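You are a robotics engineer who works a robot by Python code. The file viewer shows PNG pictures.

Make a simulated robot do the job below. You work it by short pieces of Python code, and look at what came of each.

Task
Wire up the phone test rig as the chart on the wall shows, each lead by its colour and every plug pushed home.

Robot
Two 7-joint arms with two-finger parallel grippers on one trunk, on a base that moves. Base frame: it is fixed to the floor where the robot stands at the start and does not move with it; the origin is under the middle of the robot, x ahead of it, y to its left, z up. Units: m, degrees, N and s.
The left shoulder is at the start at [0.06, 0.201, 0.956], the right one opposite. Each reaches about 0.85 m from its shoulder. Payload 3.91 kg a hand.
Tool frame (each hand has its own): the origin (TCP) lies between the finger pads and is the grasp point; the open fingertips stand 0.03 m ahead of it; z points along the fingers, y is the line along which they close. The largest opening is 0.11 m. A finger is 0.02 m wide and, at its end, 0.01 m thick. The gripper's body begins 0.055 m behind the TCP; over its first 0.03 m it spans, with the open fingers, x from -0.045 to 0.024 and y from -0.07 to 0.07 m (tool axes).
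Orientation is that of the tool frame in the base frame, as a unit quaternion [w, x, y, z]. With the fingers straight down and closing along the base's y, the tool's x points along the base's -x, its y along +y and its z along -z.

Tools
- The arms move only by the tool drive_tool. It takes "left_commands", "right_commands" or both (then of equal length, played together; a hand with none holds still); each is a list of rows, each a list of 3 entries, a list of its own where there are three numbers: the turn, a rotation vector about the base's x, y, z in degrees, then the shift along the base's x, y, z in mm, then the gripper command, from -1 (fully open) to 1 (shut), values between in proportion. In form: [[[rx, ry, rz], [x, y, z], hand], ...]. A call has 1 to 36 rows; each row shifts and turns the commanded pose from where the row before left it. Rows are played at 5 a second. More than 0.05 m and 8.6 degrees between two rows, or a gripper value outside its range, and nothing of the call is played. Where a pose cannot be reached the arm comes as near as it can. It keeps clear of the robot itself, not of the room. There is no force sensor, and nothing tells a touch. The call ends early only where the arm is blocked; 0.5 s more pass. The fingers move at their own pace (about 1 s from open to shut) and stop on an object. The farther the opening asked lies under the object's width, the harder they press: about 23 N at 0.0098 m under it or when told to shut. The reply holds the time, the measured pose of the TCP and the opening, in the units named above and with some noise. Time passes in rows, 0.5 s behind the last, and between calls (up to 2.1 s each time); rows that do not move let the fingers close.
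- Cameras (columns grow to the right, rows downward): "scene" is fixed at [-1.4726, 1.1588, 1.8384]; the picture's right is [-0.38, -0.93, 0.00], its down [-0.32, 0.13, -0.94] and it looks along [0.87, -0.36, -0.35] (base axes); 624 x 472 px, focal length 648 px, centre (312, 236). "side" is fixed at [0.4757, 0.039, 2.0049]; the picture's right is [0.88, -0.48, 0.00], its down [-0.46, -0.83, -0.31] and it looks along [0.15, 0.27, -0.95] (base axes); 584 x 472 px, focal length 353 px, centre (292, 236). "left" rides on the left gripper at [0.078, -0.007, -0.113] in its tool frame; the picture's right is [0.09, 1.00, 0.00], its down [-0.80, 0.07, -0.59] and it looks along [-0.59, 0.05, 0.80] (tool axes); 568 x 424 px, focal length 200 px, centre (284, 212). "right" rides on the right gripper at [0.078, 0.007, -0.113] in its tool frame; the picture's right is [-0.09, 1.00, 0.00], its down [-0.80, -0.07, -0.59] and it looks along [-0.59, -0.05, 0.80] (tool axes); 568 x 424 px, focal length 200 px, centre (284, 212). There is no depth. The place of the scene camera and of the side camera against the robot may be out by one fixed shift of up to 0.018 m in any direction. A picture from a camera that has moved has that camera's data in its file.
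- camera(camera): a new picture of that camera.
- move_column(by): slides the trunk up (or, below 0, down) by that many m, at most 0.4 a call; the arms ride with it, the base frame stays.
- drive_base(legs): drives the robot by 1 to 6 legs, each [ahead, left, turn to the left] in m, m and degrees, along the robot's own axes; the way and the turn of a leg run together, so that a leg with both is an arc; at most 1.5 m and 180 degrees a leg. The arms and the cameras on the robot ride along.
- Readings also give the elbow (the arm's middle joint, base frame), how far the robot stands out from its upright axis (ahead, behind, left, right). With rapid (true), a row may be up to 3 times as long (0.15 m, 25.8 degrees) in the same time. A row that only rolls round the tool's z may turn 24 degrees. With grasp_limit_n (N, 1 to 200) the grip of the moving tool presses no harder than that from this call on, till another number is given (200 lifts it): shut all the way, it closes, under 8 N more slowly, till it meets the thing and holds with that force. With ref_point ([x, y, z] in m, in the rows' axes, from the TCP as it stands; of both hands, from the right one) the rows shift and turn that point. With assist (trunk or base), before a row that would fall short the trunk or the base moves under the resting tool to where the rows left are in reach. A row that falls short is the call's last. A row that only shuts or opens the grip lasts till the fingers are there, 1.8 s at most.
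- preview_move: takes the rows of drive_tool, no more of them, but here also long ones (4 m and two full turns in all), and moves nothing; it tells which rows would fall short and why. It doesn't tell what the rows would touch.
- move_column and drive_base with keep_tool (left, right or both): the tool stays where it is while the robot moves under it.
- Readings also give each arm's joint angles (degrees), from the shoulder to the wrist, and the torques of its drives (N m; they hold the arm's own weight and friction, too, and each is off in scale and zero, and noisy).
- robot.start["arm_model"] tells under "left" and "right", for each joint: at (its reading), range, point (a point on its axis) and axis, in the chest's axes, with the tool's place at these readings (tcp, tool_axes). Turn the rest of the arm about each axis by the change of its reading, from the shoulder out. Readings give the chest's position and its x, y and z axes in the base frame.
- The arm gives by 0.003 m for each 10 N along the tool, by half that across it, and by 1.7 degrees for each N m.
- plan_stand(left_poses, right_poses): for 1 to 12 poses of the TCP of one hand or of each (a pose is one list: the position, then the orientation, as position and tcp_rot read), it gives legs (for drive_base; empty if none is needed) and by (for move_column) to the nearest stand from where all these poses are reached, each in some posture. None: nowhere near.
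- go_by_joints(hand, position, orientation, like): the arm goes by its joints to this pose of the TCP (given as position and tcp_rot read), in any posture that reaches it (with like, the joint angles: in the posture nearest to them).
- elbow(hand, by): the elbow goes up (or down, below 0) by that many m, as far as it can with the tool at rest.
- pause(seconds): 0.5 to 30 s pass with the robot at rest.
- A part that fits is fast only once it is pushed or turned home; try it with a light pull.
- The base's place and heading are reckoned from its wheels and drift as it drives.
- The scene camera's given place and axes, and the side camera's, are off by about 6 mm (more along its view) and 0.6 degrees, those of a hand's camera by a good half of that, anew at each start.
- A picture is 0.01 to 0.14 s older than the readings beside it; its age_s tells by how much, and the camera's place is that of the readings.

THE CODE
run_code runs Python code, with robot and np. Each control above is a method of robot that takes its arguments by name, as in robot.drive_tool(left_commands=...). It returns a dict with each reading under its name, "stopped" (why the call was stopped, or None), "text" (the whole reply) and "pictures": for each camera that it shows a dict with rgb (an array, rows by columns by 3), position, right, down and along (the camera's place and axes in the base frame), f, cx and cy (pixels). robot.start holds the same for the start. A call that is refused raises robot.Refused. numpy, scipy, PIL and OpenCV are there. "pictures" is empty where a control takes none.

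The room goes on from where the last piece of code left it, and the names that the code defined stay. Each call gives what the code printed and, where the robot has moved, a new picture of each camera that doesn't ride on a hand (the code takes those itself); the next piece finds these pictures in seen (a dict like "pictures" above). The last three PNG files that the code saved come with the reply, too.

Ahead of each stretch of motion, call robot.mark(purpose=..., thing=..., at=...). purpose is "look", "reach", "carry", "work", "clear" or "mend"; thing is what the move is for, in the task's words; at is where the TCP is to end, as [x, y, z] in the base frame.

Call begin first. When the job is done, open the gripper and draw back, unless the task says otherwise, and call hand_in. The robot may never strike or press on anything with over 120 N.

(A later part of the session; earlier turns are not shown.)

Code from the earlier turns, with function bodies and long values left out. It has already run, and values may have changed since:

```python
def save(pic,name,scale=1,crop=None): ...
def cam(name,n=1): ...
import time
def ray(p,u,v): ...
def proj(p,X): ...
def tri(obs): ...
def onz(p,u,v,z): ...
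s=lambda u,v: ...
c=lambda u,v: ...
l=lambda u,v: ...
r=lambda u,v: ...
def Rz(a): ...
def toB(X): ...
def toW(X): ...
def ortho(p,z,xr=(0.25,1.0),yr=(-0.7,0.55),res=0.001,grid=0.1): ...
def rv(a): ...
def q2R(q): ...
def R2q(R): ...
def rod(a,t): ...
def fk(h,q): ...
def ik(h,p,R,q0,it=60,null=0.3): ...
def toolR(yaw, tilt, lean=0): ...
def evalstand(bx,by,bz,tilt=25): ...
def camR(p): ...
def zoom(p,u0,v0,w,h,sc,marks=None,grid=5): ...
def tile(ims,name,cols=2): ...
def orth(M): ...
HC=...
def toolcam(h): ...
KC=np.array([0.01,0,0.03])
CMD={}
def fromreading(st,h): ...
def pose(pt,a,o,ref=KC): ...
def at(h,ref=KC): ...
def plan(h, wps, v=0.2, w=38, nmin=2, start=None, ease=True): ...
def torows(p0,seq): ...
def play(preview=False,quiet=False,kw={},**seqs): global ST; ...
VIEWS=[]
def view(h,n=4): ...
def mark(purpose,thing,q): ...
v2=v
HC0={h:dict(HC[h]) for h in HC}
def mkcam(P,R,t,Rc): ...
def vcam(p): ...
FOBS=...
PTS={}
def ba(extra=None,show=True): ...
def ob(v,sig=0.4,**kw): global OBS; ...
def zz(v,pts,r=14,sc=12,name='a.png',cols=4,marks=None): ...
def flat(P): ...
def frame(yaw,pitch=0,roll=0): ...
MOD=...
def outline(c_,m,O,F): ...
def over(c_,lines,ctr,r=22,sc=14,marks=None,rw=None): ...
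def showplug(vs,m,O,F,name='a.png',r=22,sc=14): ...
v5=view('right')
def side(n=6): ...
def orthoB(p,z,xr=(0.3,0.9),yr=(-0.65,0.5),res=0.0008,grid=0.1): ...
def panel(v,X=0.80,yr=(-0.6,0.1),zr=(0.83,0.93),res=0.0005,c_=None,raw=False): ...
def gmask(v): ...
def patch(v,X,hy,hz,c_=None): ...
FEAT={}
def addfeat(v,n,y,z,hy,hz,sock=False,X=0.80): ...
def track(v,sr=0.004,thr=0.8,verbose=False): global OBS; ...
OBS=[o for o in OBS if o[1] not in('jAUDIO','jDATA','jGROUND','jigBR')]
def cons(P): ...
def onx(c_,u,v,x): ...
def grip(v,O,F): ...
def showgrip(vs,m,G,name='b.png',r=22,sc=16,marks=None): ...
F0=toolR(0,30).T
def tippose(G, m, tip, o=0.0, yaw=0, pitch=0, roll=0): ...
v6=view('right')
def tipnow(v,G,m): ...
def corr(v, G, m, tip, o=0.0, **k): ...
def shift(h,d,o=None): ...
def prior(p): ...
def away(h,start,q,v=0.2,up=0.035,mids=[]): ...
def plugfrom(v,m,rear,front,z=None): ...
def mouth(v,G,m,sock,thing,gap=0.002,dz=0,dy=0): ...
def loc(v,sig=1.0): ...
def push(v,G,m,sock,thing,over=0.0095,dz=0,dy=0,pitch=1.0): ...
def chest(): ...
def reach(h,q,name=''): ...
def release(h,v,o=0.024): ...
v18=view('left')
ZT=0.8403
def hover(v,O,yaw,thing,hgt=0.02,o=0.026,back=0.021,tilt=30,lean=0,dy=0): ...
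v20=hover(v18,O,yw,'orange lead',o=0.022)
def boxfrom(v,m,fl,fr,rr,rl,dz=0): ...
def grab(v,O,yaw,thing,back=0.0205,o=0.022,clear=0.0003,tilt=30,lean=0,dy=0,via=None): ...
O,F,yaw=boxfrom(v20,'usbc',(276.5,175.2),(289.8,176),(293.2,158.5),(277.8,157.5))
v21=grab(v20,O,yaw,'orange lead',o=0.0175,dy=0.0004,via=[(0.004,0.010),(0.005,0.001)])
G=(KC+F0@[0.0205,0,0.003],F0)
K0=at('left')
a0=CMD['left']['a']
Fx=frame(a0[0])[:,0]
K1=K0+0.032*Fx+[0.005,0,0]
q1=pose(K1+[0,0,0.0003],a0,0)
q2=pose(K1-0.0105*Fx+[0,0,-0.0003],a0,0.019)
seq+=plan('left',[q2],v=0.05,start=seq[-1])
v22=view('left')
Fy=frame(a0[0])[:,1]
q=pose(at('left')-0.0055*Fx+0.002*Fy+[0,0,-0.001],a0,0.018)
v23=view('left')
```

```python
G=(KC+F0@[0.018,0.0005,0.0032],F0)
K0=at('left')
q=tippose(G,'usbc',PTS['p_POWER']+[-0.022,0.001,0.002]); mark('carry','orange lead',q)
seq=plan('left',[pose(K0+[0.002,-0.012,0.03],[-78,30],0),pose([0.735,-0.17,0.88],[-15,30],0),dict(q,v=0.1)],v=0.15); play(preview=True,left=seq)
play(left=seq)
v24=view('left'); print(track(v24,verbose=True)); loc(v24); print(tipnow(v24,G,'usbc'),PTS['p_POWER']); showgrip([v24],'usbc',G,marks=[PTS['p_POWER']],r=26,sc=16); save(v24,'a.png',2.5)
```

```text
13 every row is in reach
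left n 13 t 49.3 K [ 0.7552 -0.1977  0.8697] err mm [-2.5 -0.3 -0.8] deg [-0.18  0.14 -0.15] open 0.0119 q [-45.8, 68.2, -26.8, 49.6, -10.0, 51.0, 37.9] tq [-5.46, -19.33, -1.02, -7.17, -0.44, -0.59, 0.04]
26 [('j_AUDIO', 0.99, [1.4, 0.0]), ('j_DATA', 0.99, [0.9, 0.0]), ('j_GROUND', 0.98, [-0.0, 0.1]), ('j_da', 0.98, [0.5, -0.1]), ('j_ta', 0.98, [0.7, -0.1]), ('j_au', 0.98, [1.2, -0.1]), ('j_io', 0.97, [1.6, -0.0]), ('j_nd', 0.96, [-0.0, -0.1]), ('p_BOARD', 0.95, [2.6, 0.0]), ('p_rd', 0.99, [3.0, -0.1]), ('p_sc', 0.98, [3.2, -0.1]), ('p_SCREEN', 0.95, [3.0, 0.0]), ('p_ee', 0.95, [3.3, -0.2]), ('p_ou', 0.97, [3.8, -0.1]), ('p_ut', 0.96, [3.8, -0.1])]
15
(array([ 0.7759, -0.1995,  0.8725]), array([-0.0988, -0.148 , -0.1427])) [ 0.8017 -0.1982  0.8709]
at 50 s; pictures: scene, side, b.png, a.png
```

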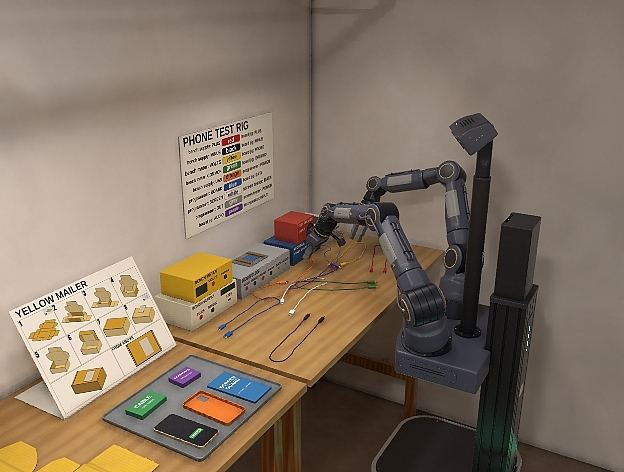

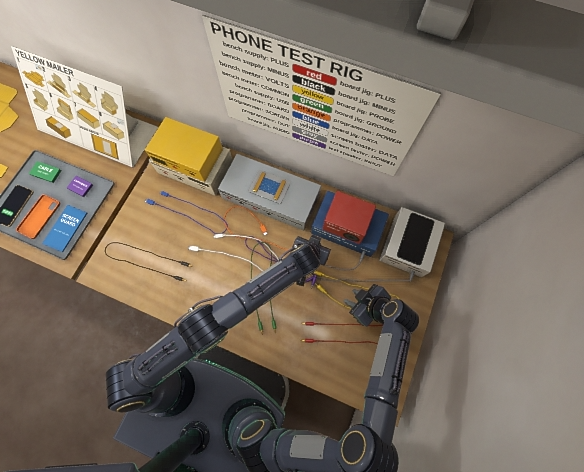

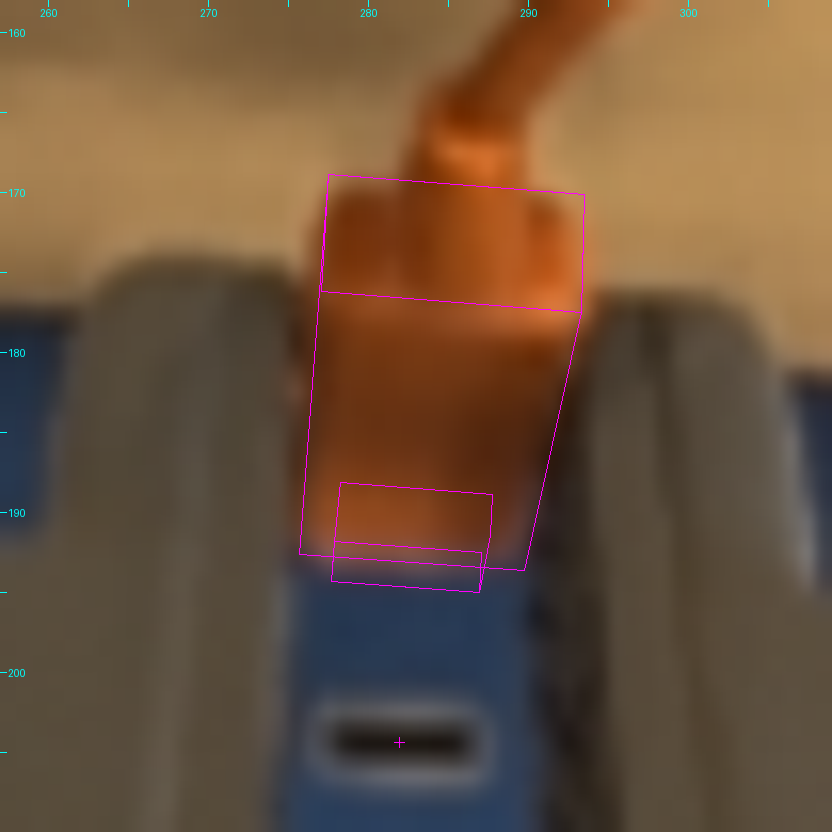

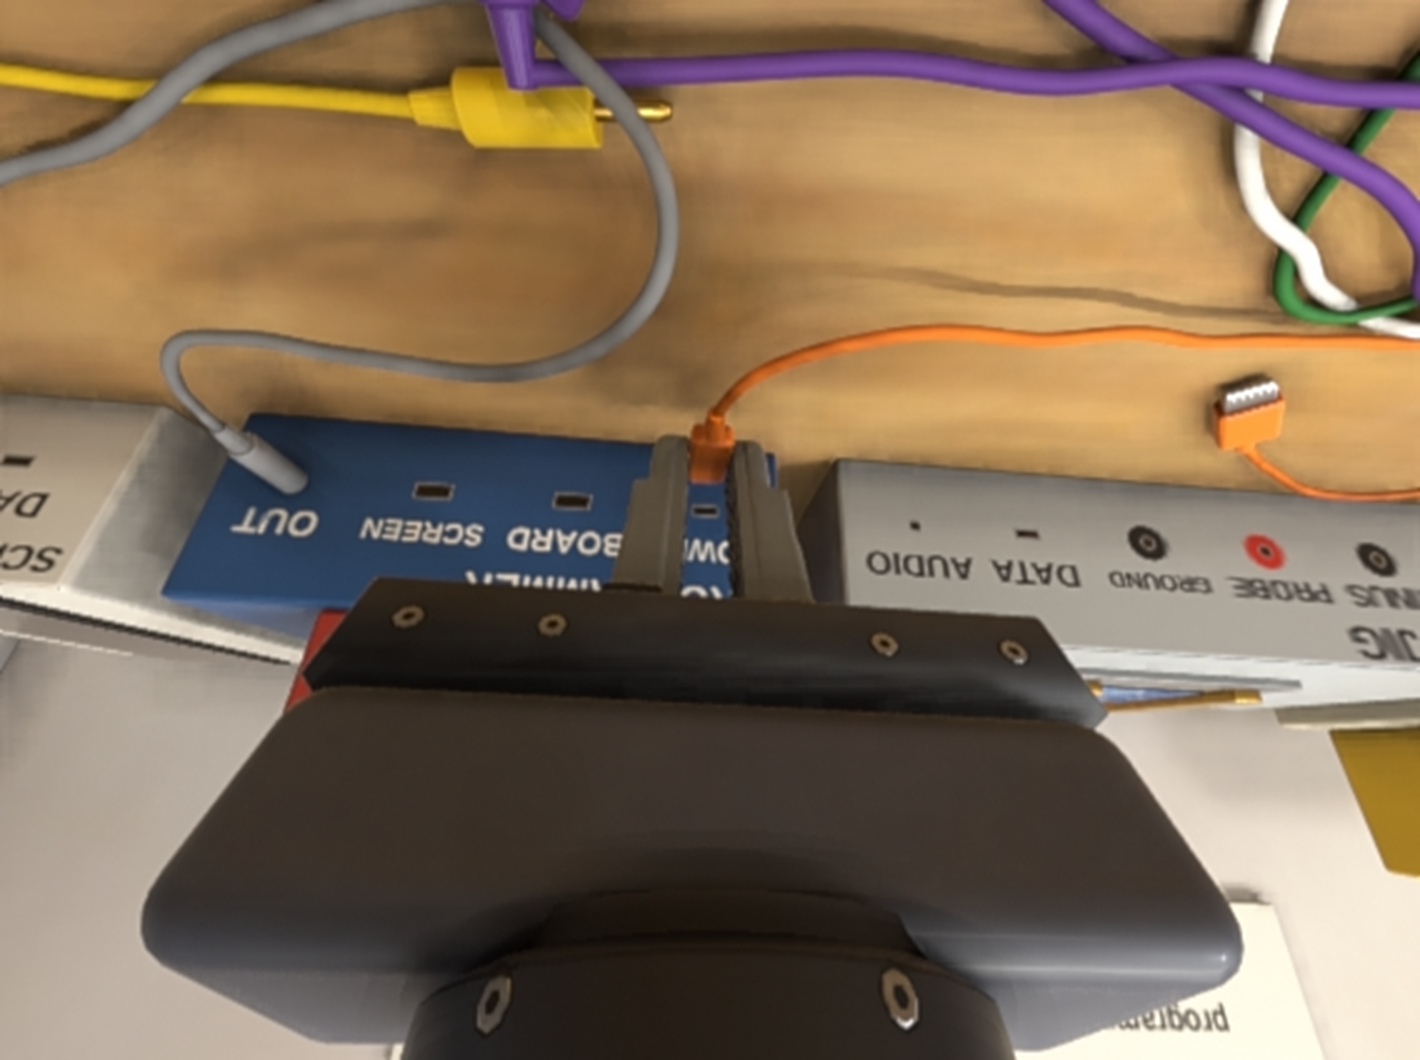

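```python
def prior(p):
    h=p['h'];P,R=fromreading(p['st'],h); Rc=orth(np.stack([p['right'],p['down'],p['along']],1))@HC0[h]['R'].T
    Pc=p['position']-Rc@HC0[h]['t']
    return (P+Pc)/2,orth(R+Rc)
import inspect
def ba(extra=None,show=False,sig=0.8):
    names=sorted({o[1] for o in OBS}); cnt={n:sum(o[1]==n for o in OBS) for n in names}
    names=[n for n in names if cnt[n]>=2 or n in PTS]; obs=[o for o in OBS if o[1] in names]
    vids=sorted({o[0] for o in obs}); pri={i:prior(VIEWS[i]) for i in vids}
    X0=[PTS[n] if n in PTS else tri([(vcam(VIEWS[o[0]]),o[2],o[3]) for o in obs if o[1]==n])[0] for n in names]
    nv=len(vids); ix={n:k for k,n in enumerate(names)}; vx={i:k for k,i in enumerate(vids)}
    OV=np.array([vx[o[0]] for o in obs]);OP=np.array([ix[o[1]] for o in obs]);U=np.array([o[2:4] for o in obs]);SG=np.array([o[4] for o in obs])[:,None]
    P0=np.array([pri[i][0] for i in vids]);Q0=np.array([pri[i][1] for i in vids]);HI=np.array([VIEWS[i]['h']=='right' for i in vids]).astype(int)
    T0=np.array([HC0[h]['t'] for h in('left','right')]);C0_=np.array([HC0[h]['R'] for h in('left','right')])
    x=np.r_[np.zeros(12+6*nv),np.ravel(X0)*1000]
    def unpack(x):
        a=x[:12].reshape(2,6);b=x[12:12+6*nv].reshape(nv,6)
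        return T0+a[:,:3]/1000,rv(np.radians(a[:,3:]))@C0_,P0+b[:,:3]/1000,rv(np.radians(b[:,3:]))@Q0,x[12+6*nv:].reshape(-1,3)/1000
    def r_obs(x):
        T,C,P,Q,X=unpack(x); cp=P+np.einsum('nij,nj->ni',Q,T[HI]);M=Q@C[HI]; d=np.einsum('nji,nj->ni',M[OV],X[OP]-cp[OV])
        return (d[:,:2]/d[:,2:]*199.9+[284,212]-U)/SG
    def r_f(x):
        T,C,_,_,_=unpack(x); return np.concatenate([((proj(mkcam(np.zeros(3),np.eye(3),T[k],C[k]),[f[0] for f in FOBS[h]])-[f[1:] for f in FOBS[h]])/0.5).ravel() for k,h in enumerate(('left','right'))])
    r_c=lambda x:np.array(extra(dict(zip(names,x[12+6*nv:].reshape(-1,3)/1000))))
    W=np.r_[1/np.tile([2.5]*3+[0.35]*3,2),1/np.tile([sig]*3+[0.09]*3,nv),np.zeros(3*len(names))]; N=len(x); no=len(obs); e=1e-4
    for it in range(5):
        r0=r_obs(x); J=np.zeros((no,2,N))
        for k in range(12): y=x.copy();y[k]+=e;J[:,:,k]=(r_obs(y)-r0)/e
        for k in range(6): y=x.copy();y[12+k:12+6*nv:6]+=e;J[np.arange(no),:,12+6*OV+k]=(r_obs(y)-r0)/e
        for k in range(3): y=x.copy();y[12+6*nv+k::3]+=e;J[np.arange(no),:,12+6*nv+3*OP+k]=(r_obs(y)-r0)/e
        w=(1+(r0**2).sum(1)/4)**-0.35; J=(J*w[:,None,None]).reshape(-1,N); rr=(r0*w[:,None]).ravel()
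        f0=r_f(x);Jf=np.zeros((len(f0),N))
        for k in range(12): y=x.copy();y[k]+=e;Jf[:,k]=(r_f(y)-f0)/e
        c0=r_c(x);Jc=np.zeros((len(c0),N))
        for k in range(12+6*nv,N): y=x.copy();y[k]+=e;Jc[:,k]=(r_c(y)-c0)/e
        H=J.T@J+Jf.T@Jf+Jc.T@Jc+np.diag(W**2+1e-6); g=J.T@rr+Jf.T@f0+Jc.T@c0+W**2*x; x=x-np.linalg.solve(H,g)
    T,C,P,Q,X=unpack(x)
    for k,h in enumerate(('left','right')): HC[h]=dict(t=T[k],R=C[k])
    for i in vids: VIEWS[i]['pose']=(P[vx[i]],Q[vx[i]])
    for n,x_ in zip(names,X): PTS[n]=x_
    b=x[12:12+6*nv].reshape(nv,6)
    print('px rms',np.sqrt(np.mean((r_obs(x)*SG)**2)).round(3),'finger',np.sqrt(np.mean((r_f(x)*0.5)**2)).round(2),'view rms',b.std(0).round(2),'hand-eye',x[:12].round(2))
    if show: 
        for i in vids: print(i,VIEWS[i]['h'],b[vx[i]].round(2))
t0=time.time();ba(cons,show=True);print(time.time()-t0)
print({n:PTS[n] for n in PTS if n[2:].isupper() or n[:2] in('rd','gy')})
print(tipnow(v24,G,'usbc'),v23['pose'][0]+v23['pose'][1]@KC)
tile([panel(v,X=PTS['p_POWER'][0],yr=(-0.5,0.2)) for v in [v18,v20,v22,v24]],'a.png',1)
```

```text
px rms 0.099 finger 0.48 view rms [0.37 0.65 0.43 0.03 0.01 0.03] hand-eye [ 2.08  0.07  0.26 -0.21 -0.22 -0.13 -1.42 -0.28  0.95  0.34  0.33  0.01]
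1 right [ 0.37  0.37 -0.01  0.01 -0.01 -0.01]
2 right [-0.33  0.42 -0.24  0.06 -0.01  0.06]
3 right [-0.63  0.68  0.52  0.02  0.01 -0.03]
4 right [ 0.2   0.58 -0.03  0.    0.    0.02]
5 right [ 0.27 -1.05 -0.59 -0.02  0.01 -0.07]
7 right [ 0.53 -0.37  0.12  0.01 -0.   -0.02]
8 right [ 0.07  0.03 -0.73  0.01  0.   -0.03]
9 right [-0.75 -0.04 -0.04  0.06  0.    0.11]
10 right [-0.18  0.17  0.03 -0.06 -0.    0.04]
11 right [-0.03  1.11 -0.72  0.02 -0.01 -0.01]
12 right [-0.33  0.08 -0.2   0.01 -0.01  0.  ]
14 right [-0.17  0.45 -0.31 -0.04 -0.01 -0.03]
15 right [-0.25 -0.23 -0.14  0.01  0.01 -0.03]
17 right [-0.45  0.54  0.4  -0.01 -0.01  0.02]
18 right [ 0.47  0.41  0.4  -0.02 -0.01 -0.01]
19 right [-0.05 -0.02 -0.31 -0.02 -0.    0.01]
20 left [-0.   -0.64  0.66 -0.   -0.02 -0.02]
21 right [ 0.31 -0.49  0.34 -0.03 -0.02 -0.01]
22 left [ 0.2  -0.37  0.56 -0.01 -0.02  0.02]
23 left [ 0.58  0.29  0.49  0.   -0.01  0.01]
24 left [ 0.46  0.15 -0.8   0.01  0.02  0.02]
25 left [ 0.14  0.02  0.21  0.   -0.   -0.  ]
26 left [-0.43 -2.1   0.38 -0.03 -0.02 -0.02]
0.14997291564941406
{'rd1b': array([ 0.5122, -0.2651,  0.8452]), 'rd1t': array([ 0.5073, -0.2537,  0.8452]), 'rd2b': array([ 0.4636, -0.2846,  0.8451]), 'rd2t': array([ 0.4589, -0.2722,  0.8454]), 'gy1r': array([ 0.6385, -0.0882,  0.8441]), 'gy1s': array([ 0.6338, -0.0782,  0.8452]), 'gy2r': array([ 0.5929, -0.1149,  0.8444]), 'j_AUDIO': array([ 0.8016, -0.1111,  0.8701]), 'j_DATA': array([ 0.8017, -0.0632,  0.8701]), 'j_GROUND': array([ 0.8019, -0.0101,  0.87  ]), 'p_POWER': array([ 0.8017, -0.1979,  0.8703]), 'p_BOARD': array([ 0.8019, -0.2507,  0.8703]), 't_DATA': array([ 0.802 , -0.4575,  0.8704]), 't_POWER': array([ 0.8021, -0.5274,  0.8704]), 'p_OUT': array([ 0.8022, -0.3576,  0.8703]), 'p_SCREEN': array([ 0.802 , -0.3047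,  0.8703])}
(array([ 0.7765, -0.1991,  0.8715]), array([-0.1867, -0.1521, -0.1922])) [ 0.7153 -0.0334  0.8402]
at 50 s; pictures: a.png
```

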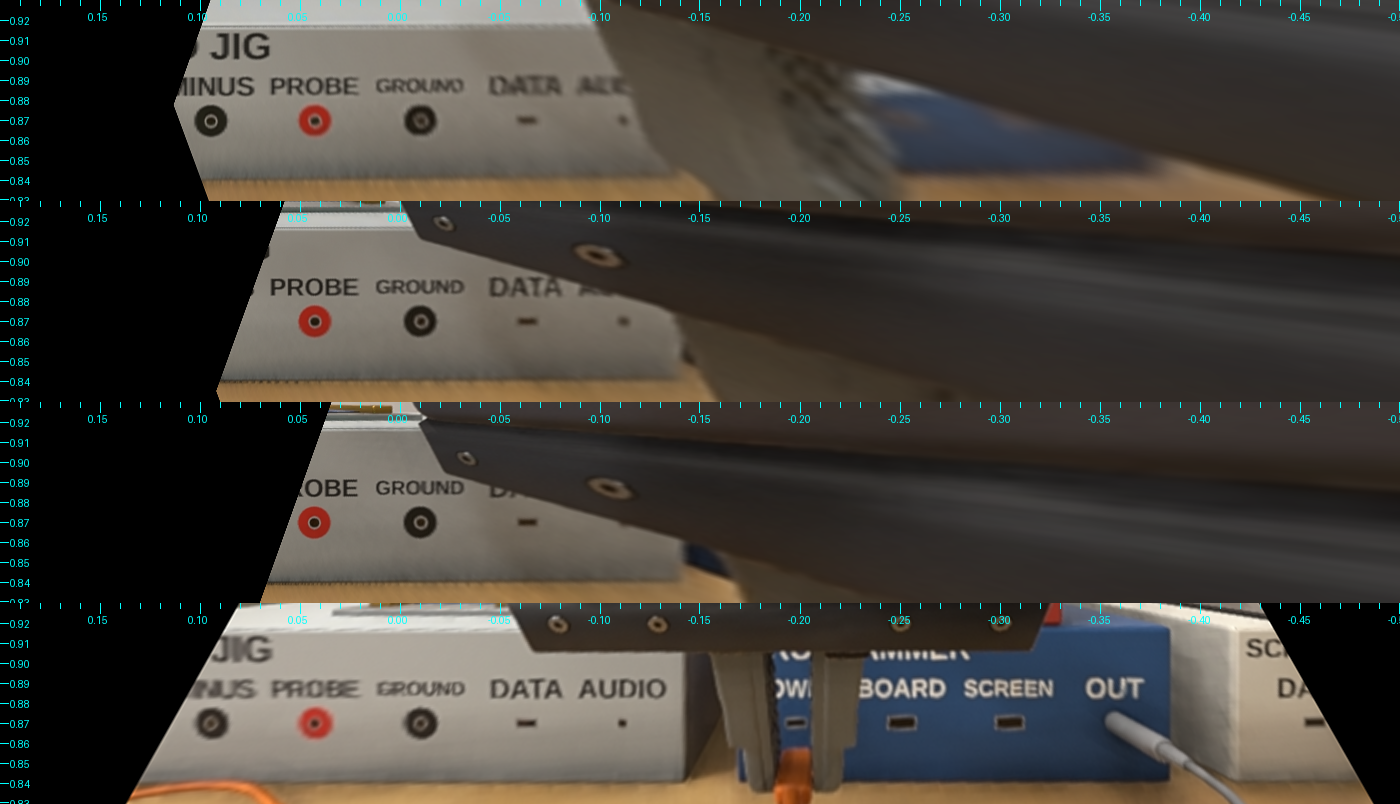

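```python
ZT=0.8402; XP=0.8019
addfeat(v20,'j_PROBE',0.043,0.870,0.0105,0.0105,True,XP);addfeat(v18,'j_MINUS',0.0945,0.870,0.0105,0.0105,True,XP)
for v_,n,y,z in [(v20,'j_pr',0.054,0.887),(v20,'j_be',0.031,0.887),(v20,'j_gr',0.002,0.887),(v18,'j_us',0.084,0.887),(v18,'j_jig',0.078,0.907)]: addfeat(v_,n,y,z,0.011,0.0075,X=XP)
addfeat(v24,'p_ar',-0.257,0.887,0.008,0.007,X=XP)
for v_ in [v18,v20,v21,v22,v23,v24,v2,v5,v6]: track(v_)
FEAT['p_POWER']['on']=False; ob(v24,0.2,p_POWER=(282.0,204.45))
ba(cons)
G=(KC+F0@[0.0181,0.0003,0.0032],F0); print(tipnow(v24,G,'usbc')[0]-PTS['p_POWER'])
v25=mouth(v24,G,'usbc','p_POWER','orange lead'); showgrip([v24,v25],'usbc',G,marks=[PTS['p_POWER']],r=24,sc=14)
```

```text
px rms 0.097 finger 0.48 view rms [0.41 0.66 0.47 0.03 0.01 0.03] hand-eye [ 1.78 -0.02  0.08 -0.24 -0.1  -0.14 -1.38 -0.33  0.9   0.31  0.33  0.01]
[-0.0254 -0.0015  0.0014]
left n 4 t 50.7 K [ 0.7786 -0.1962  0.8683] err mm [-1.5 -1.5 -0.6] deg [-0.26  0.05 -0.4 ] open 0.0119 q [-42.3, 71.8, -25.8, 41.1, -9.5, 54.5, 35.6] tq [-5.63, -18.6, -0.94, -6.85, -0.4, -0.48, 0.07]
feats 20 tip-socket mm [-1.75 -0.16  0.79] ang [-0.27 -0.1  -0.18]
at 51 s; pictures: scene, side, b.png
```

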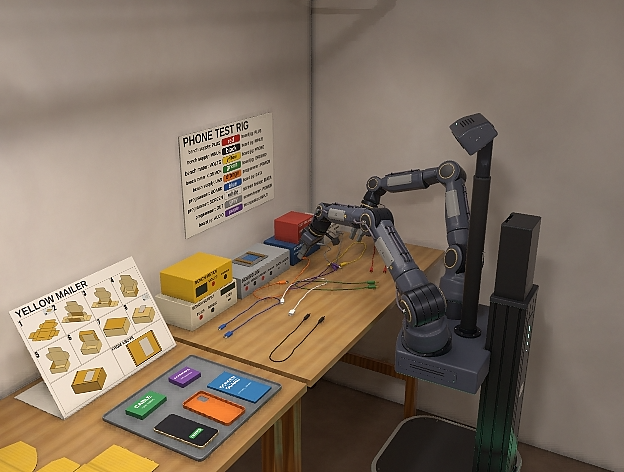

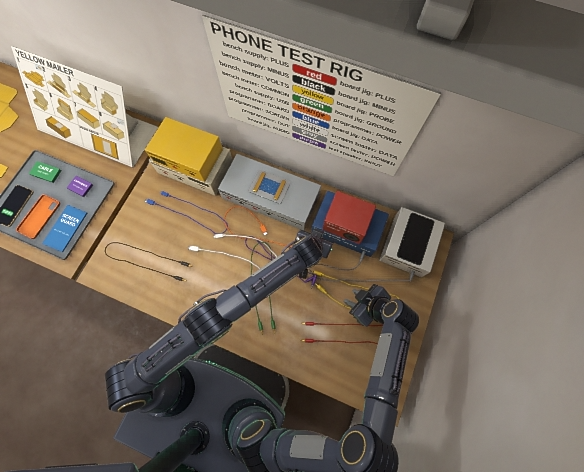

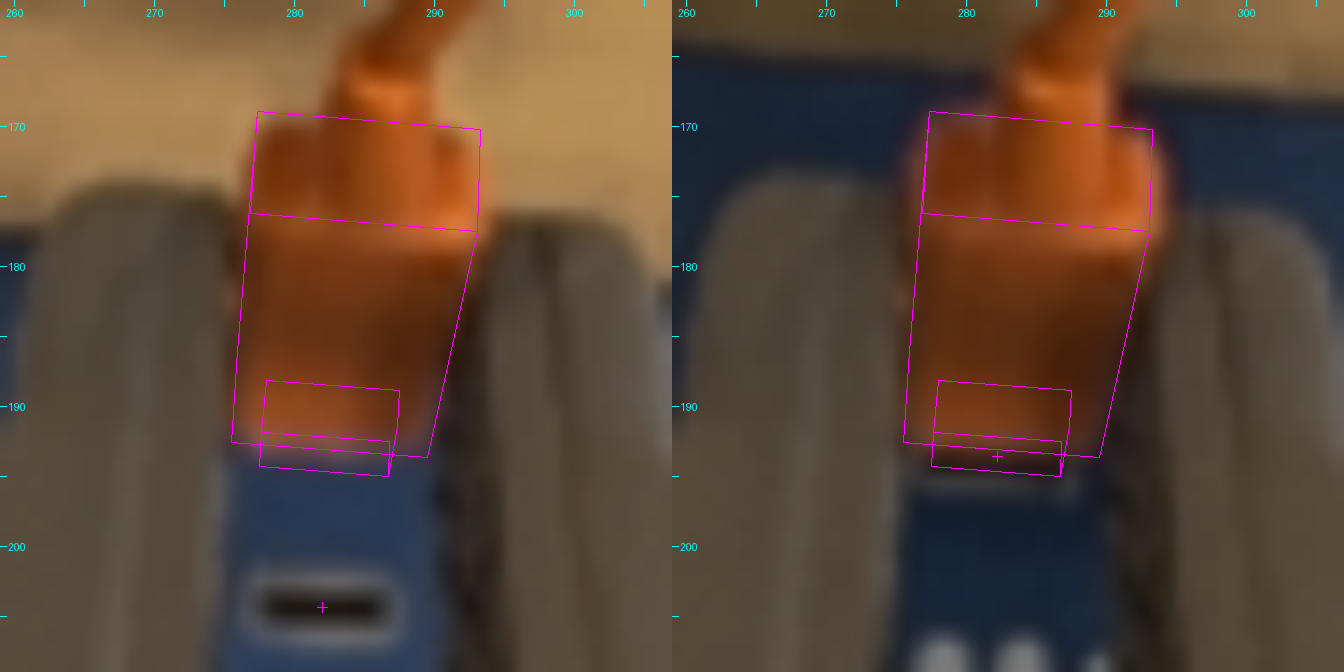

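```python
def enter(v,G,m,sock,thing,d=0.004,dz=0,dy=0):
    h=v['h'];S_=PTS[sock]+[0,dy,dz]; t,a=tipnow(v,G,m); gap=S_[0]-t[0]
    seq=[corr(v,G,m,S_-[min(0.001,gap),0,0]),corr(v,G,m,S_+[d/2,0,0]),corr(v,G,m,S_+[d,0,0])]
    mark('work',thing,seq[-1]); play(**{h:seq}); return after(h,G,m,sock)
def after(h,G,m,sock):
    w=view(h); w['touch']=True; n=track(w); loc(w); t,a=tipnow(w,G,m); print('feats',n,'rms',round(w.get('rms',-1),2),'tip-socket mm',((t-PTS[sock])*1000).round(2),'ang',a.round(2),'give mm',((w['pose'][0]-w['cmd']['p'])*1000).round(1)); return w
def press(h,G,m,sock,thing,d,pitch=1.0,dz=0,dy=0):
    n=int(np.ceil(d/0.0045)); K=at(h); a=CMD[h]['a']
    seq=[pose(K+np.array([d,dy,dz])*k/n,a+[0,pitch*k/n,0],0) for k in range(1,n+1)]
    mark('work',thing,seq[-1]); play(**{h:seq}); return after(h,G,m,sock)
v26=enter(v25,G,'usbc','p_POWER','orange lead'); showgrip([v25,v26],'usbc',G,marks=[PTS['p_POWER']],r=24,sc=14)
```

```text
left n 3 t 51.9 K [ 0.7843 -0.1961  0.8675] err mm [-3.8 -1.6  1.1] deg [-0.24  0.54 -0.32] open 0.0119 q [-41.5, 72.6, -25.4, 38.8, -9.2, 56.1, 35.1] tq [-3.99, -19.65, -2.22, -8.86, -0.96, -1.6, 0.05]
feats 20 rms 0.09 tip-socket mm [ 0.87 -0.33  0.86] ang [-0.26 -0.59 -0.16] give mm [-6.  -2.1  0.8]
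at 52 s; pictures: scene, side, b.png
```

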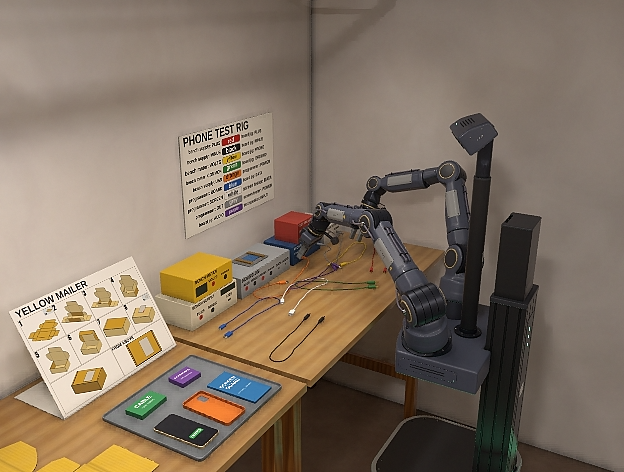

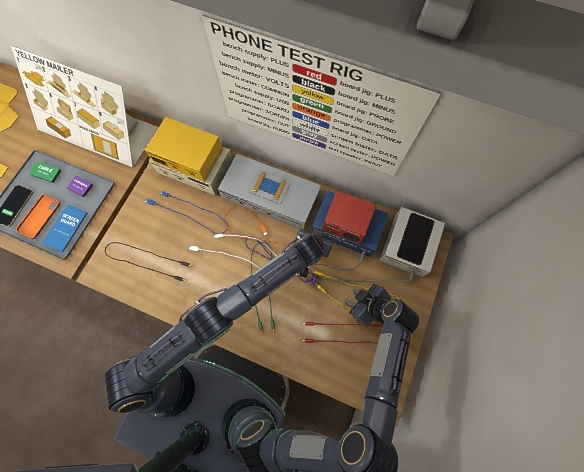

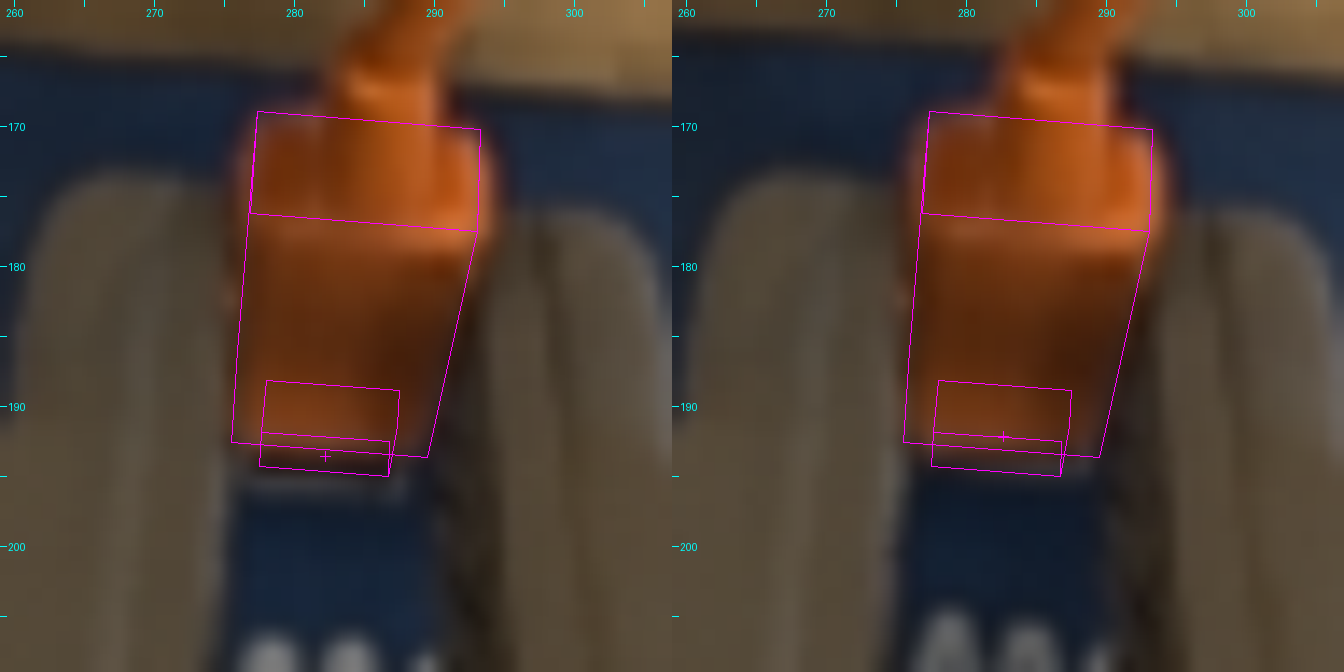

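```python
v27=press('left',G,'usbc','p_POWER','orange lead',0.004,pitch=0.4,dz=-0.0013,dy=0.0003); showgrip([v26,v27],'usbc',G,marks=[PTS['p_POWER']],r=24,sc=14)
```

```text
left n 1 t 52.6 K [ 0.7883 -0.1958  0.8662] err mm [-4.2 -1.5  2.2] deg [0.02 0.29 0.2 ] open 0.0118 q [-41.4, 73.3, -25.9, 37.9, -9.4, 56.0, 35.7] tq [-3.94, -18.29, -2.02, -8.01, -0.89, -1.78, 0.09]
feats 20 rms 0.1 tip-socket mm [5.06 0.17 0.76] ang [ 0.25  0.11 -0.04] give mm [-6.  -2.2  1.6]
at 53 s; pictures: scene, side, b.png
```

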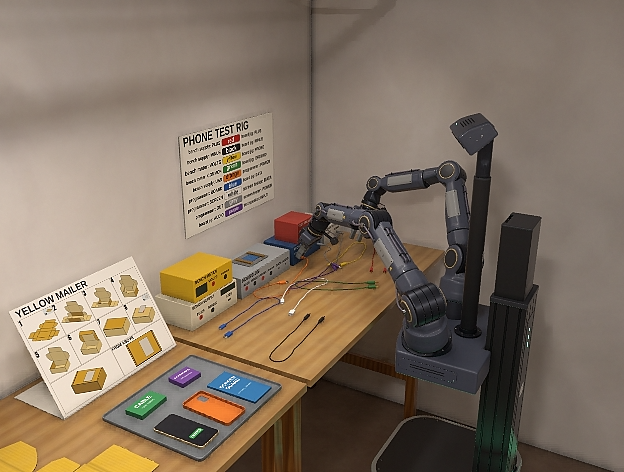

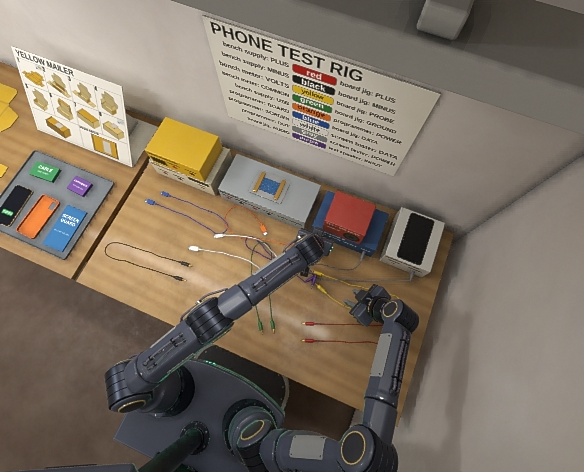

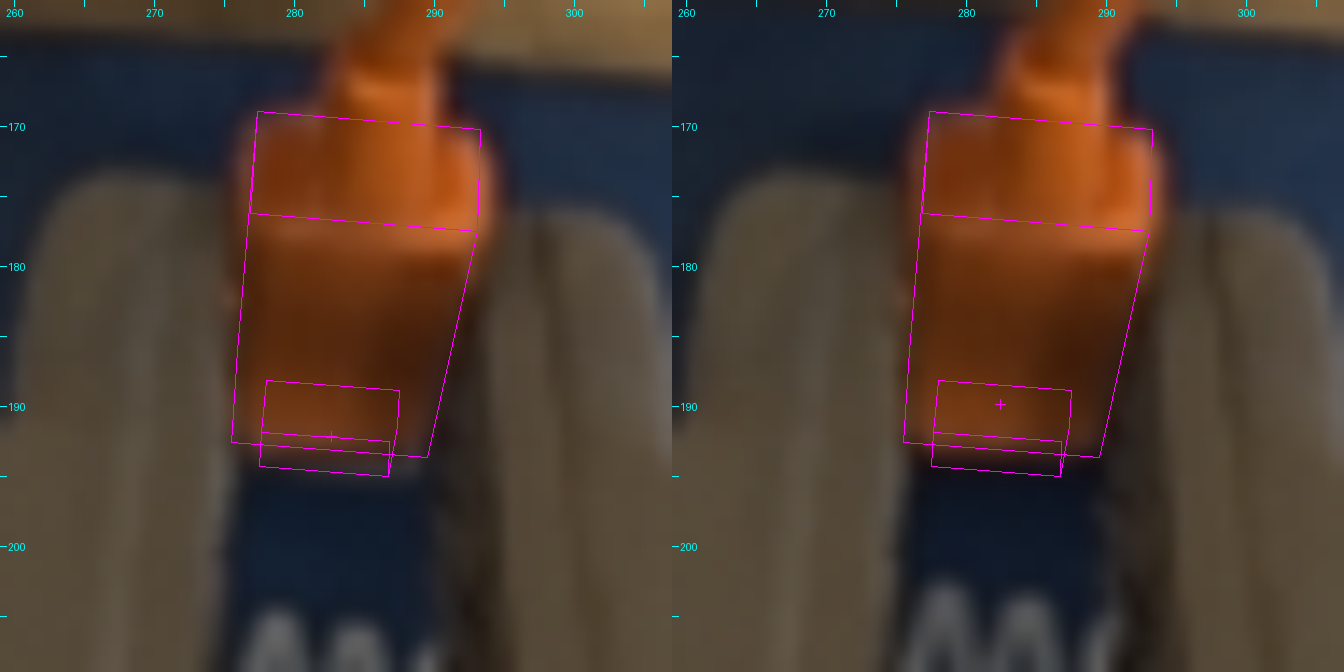

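```python
v28=press('left',G,'usbc','p_POWER','orange lead',0.0065,pitch=0.6); showgrip([v27,v28],'usbc',G,marks=[PTS['p_POWER']],r=24,sc=14)
S=side(); orthoB(S,0.845,xr=(0.4,0.82),yr=(-0.35,0.48),res=0.0006,grid=0.05).save('c.png'); save(v28,'a.png',2.5)
```

```text
left n 2 t 53.4 K [ 0.7948 -0.1958  0.8662] err mm [-9.9 -1.6  2.3] deg [0.32 1.31 0.1 ] open 0.0118 q [-41.0, 74.1, -25.7, 36.2, -9.4, 57.3, 35.2] tq [-2.24, -20.05, -3.47, -11.4, -1.7, -4.43, 0.09]
feats 20 rms 0.1 tip-socket mm [5.32 0.15 0.74] ang [ 0.16 -0.33  0.29] give mm [-11.7  -2.4   1.9]
at 53 s; pictures: scene, side, b.png, c.png, a.png
```

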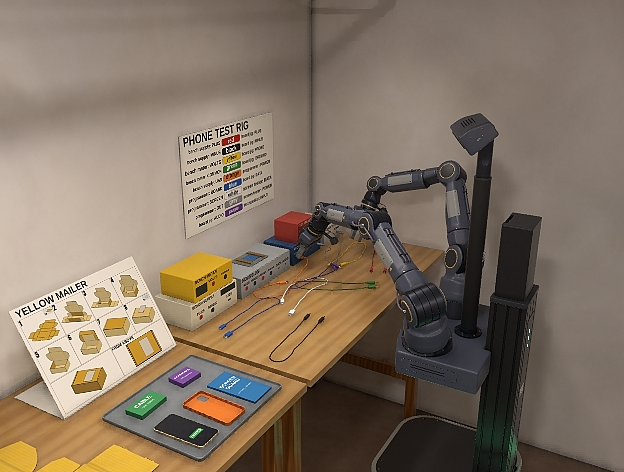

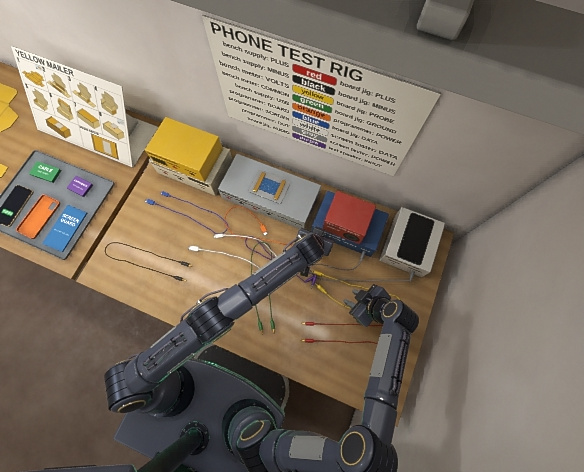

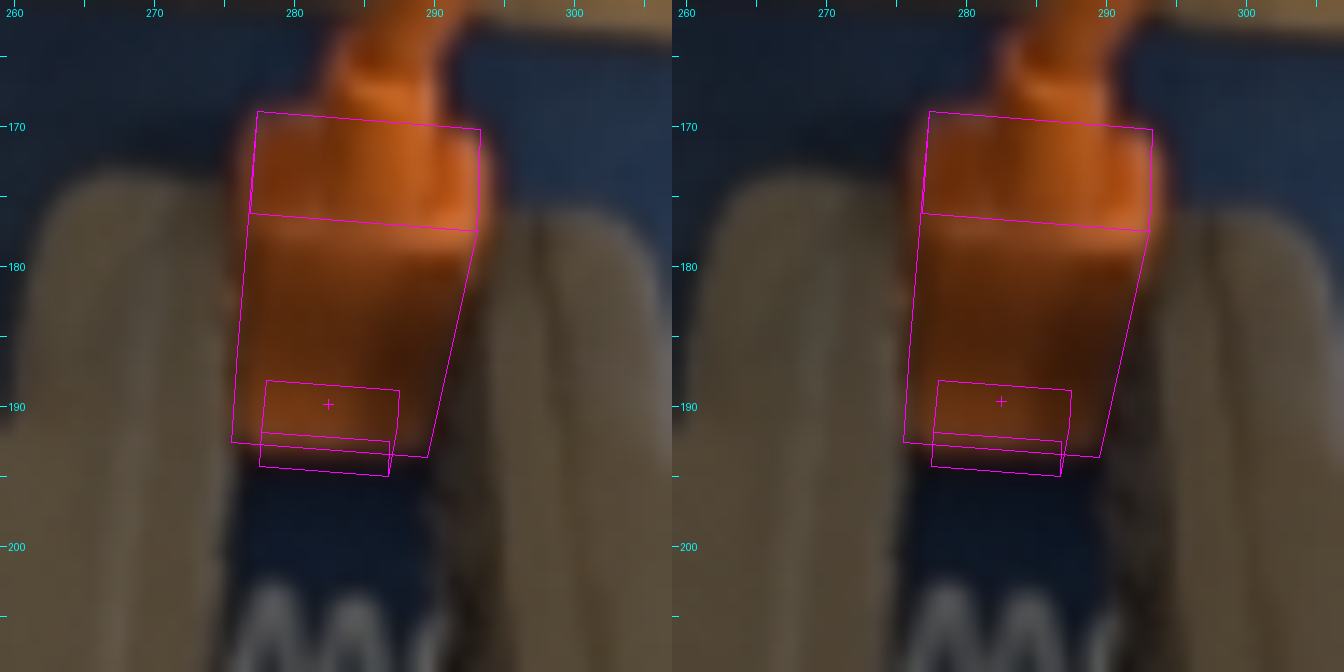

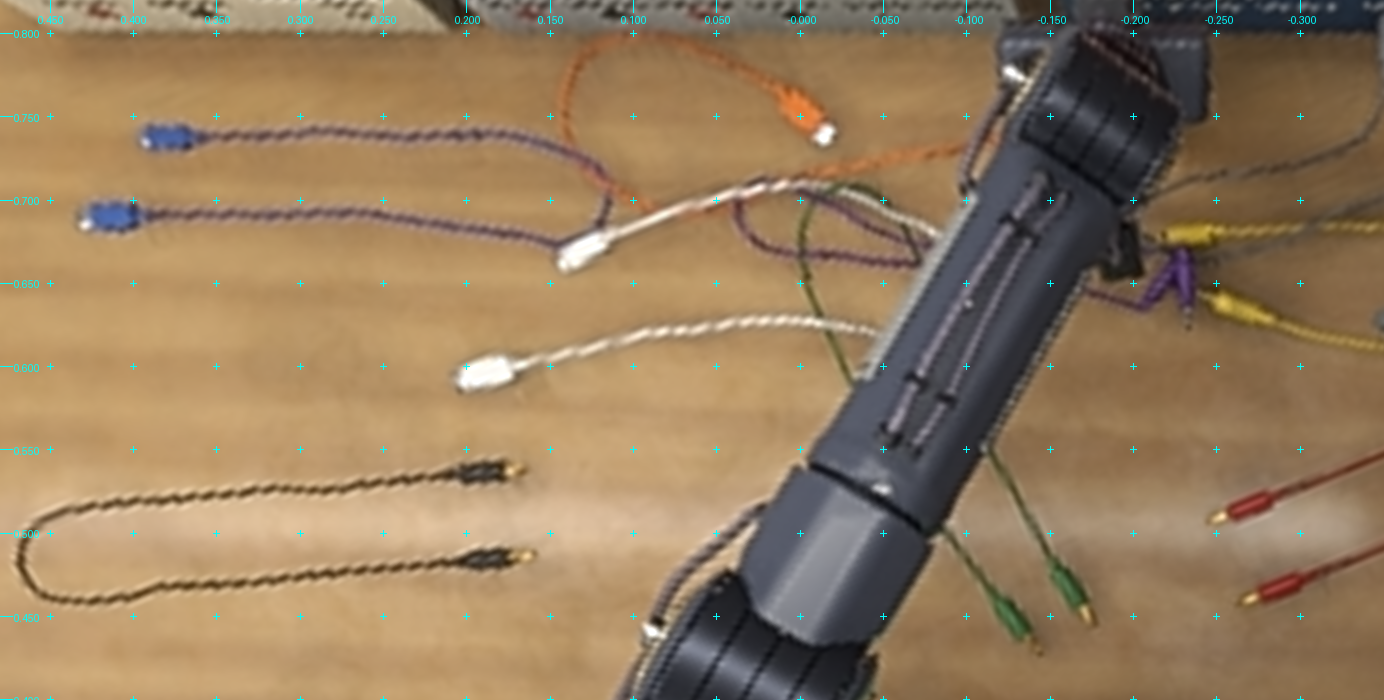

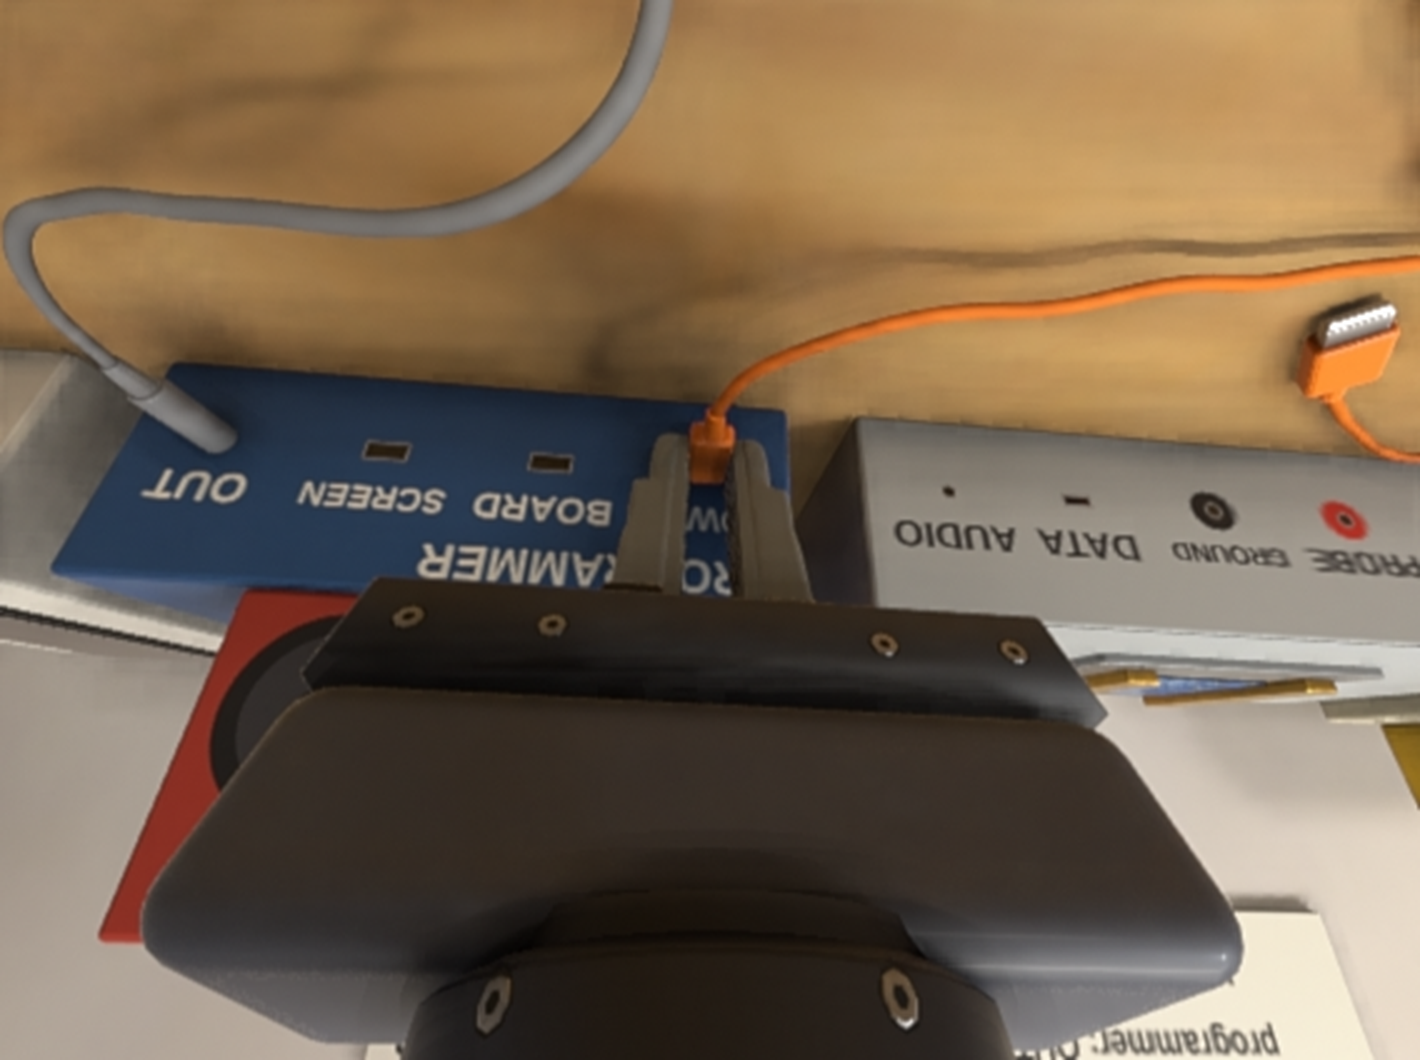

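```python
zoom(v28,510,110,58,60,12).save('b.png')
c_=vcam(v28)
W=np.array([onz(c_,*p_,ZT+0.0075) for p_ in [(524,141),(559.5,131),(553,152),(523,161)]]); print(W)
rel=release('left',v28); robot.mark(purpose='clear',thing='orange lead',at=list(toW(rel[-1]['p']))); play(left=rel)
v29=view('left'); v29['touch']=True; track(v29); loc(v29)
q=pose([0.764,0.008,ZT+0.03],[-135,0],0.032); mark('reach','orange lead',q)
seq=away('left',CMD['left'],q,mids=[pose([0.725,-0.09,0.915],[-55,14],0.028),pose([0.755,0.0,0.90],[-120,0],0.032)])
play(preview=True,left=seq)
showplug([v29],'usbc',PTS['p_POWER'],frame(0),'a.png',r=24)
```

```text
[[ 0.7471 -0.0298  0.8477]
 [ 0.7364 -0.0177  0.8477]
 [ 0.7546  0.0036  0.8477]
 [ 0.7666 -0.0057  0.8477]]
left n 2 t 54.2 K [ 0.7847 -0.1958  0.8667] err mm [-1.9 -2.   1.2] deg [-0.11  0.08  0.02] open 0.0241 q [-41.4, 73.3, -25.7, 38.0, -9.4, 55.9, 35.5] tq [-6.04, -19.71, -1.44, -7.14, -0.48, -0.61, 0.11]
25 every row is in reach
at 54 s; pictures: scene, side, b.png, a.png
```

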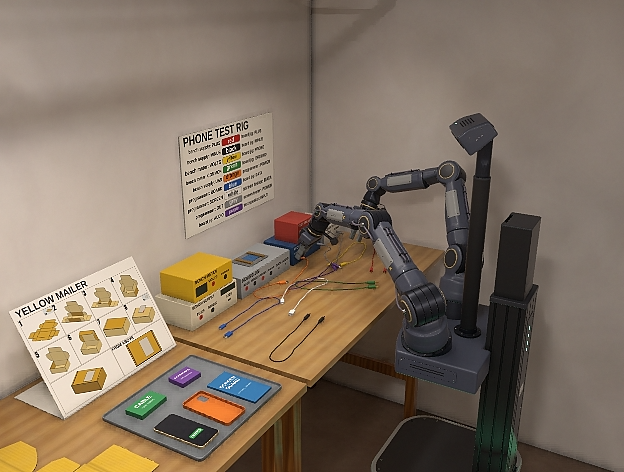

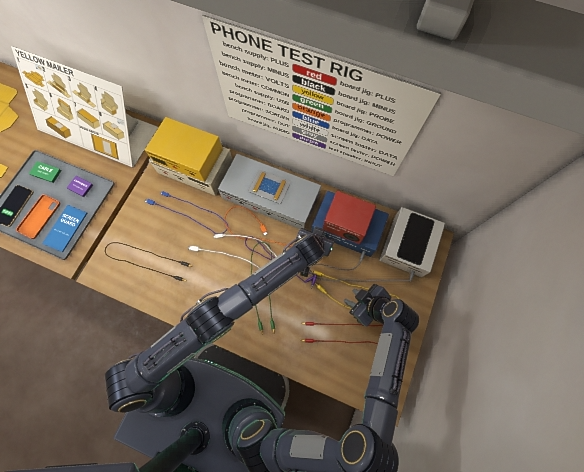

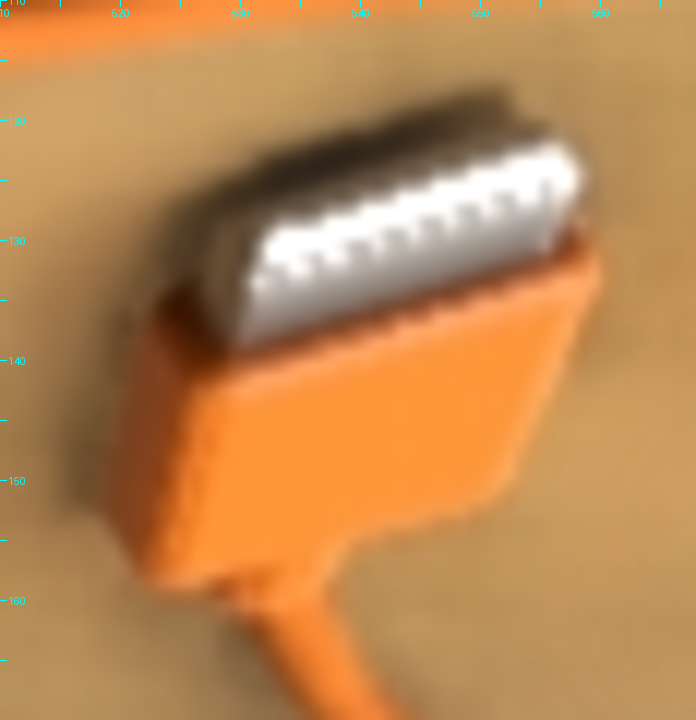

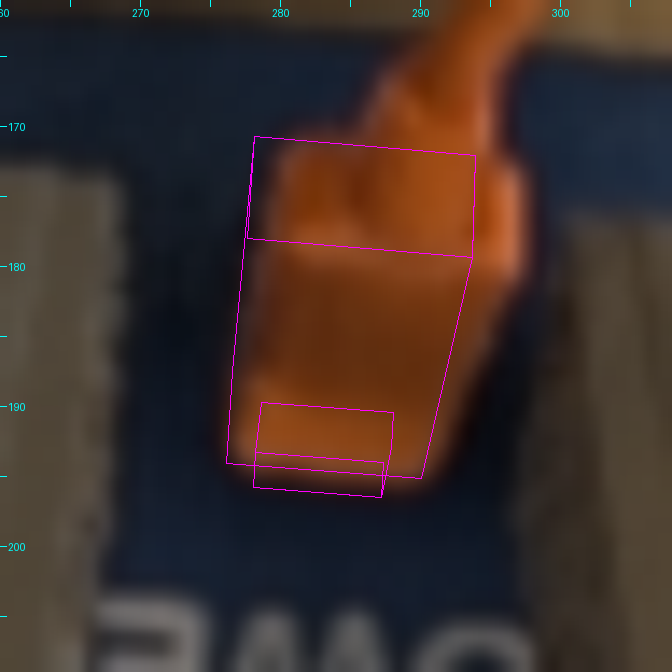

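```python
q=pose([0.759,-0.006,ZT+0.025],[-132,0],0.032); mark('reach','orange lead',q)
seq=away('left',CMD['left'],q,mids=[pose([0.725,-0.09,0.915],[-55,14],0.028),pose([0.752,-0.01,0.895],[-118,0],0.032)])
play(left=seq); v30=view('left'); print(track(v30)); loc(v30); save(v30,'a.png',2.5)
showplug([v30],'usba',np.array([0.742,-0.024,ZT+0.00375]),frame(-132),'b.png',r=36,sc=12)
```

```text
left n 25 t 59.6 K [ 0.759  -0.006   0.8652] err mm [-1.4 -0.5 -1.4] deg [-0.02  0.23 -0.05] open 0.0314 q [-15.6, 65.6, 3.7, 34.1, -22.5, 87.0, -112.3] tq [-7.12, -18.97, 0.81, -6.39, -0.19, -0.14, 0.1]
0
at 60 s; pictures: scene, side, a.png, b.png
```

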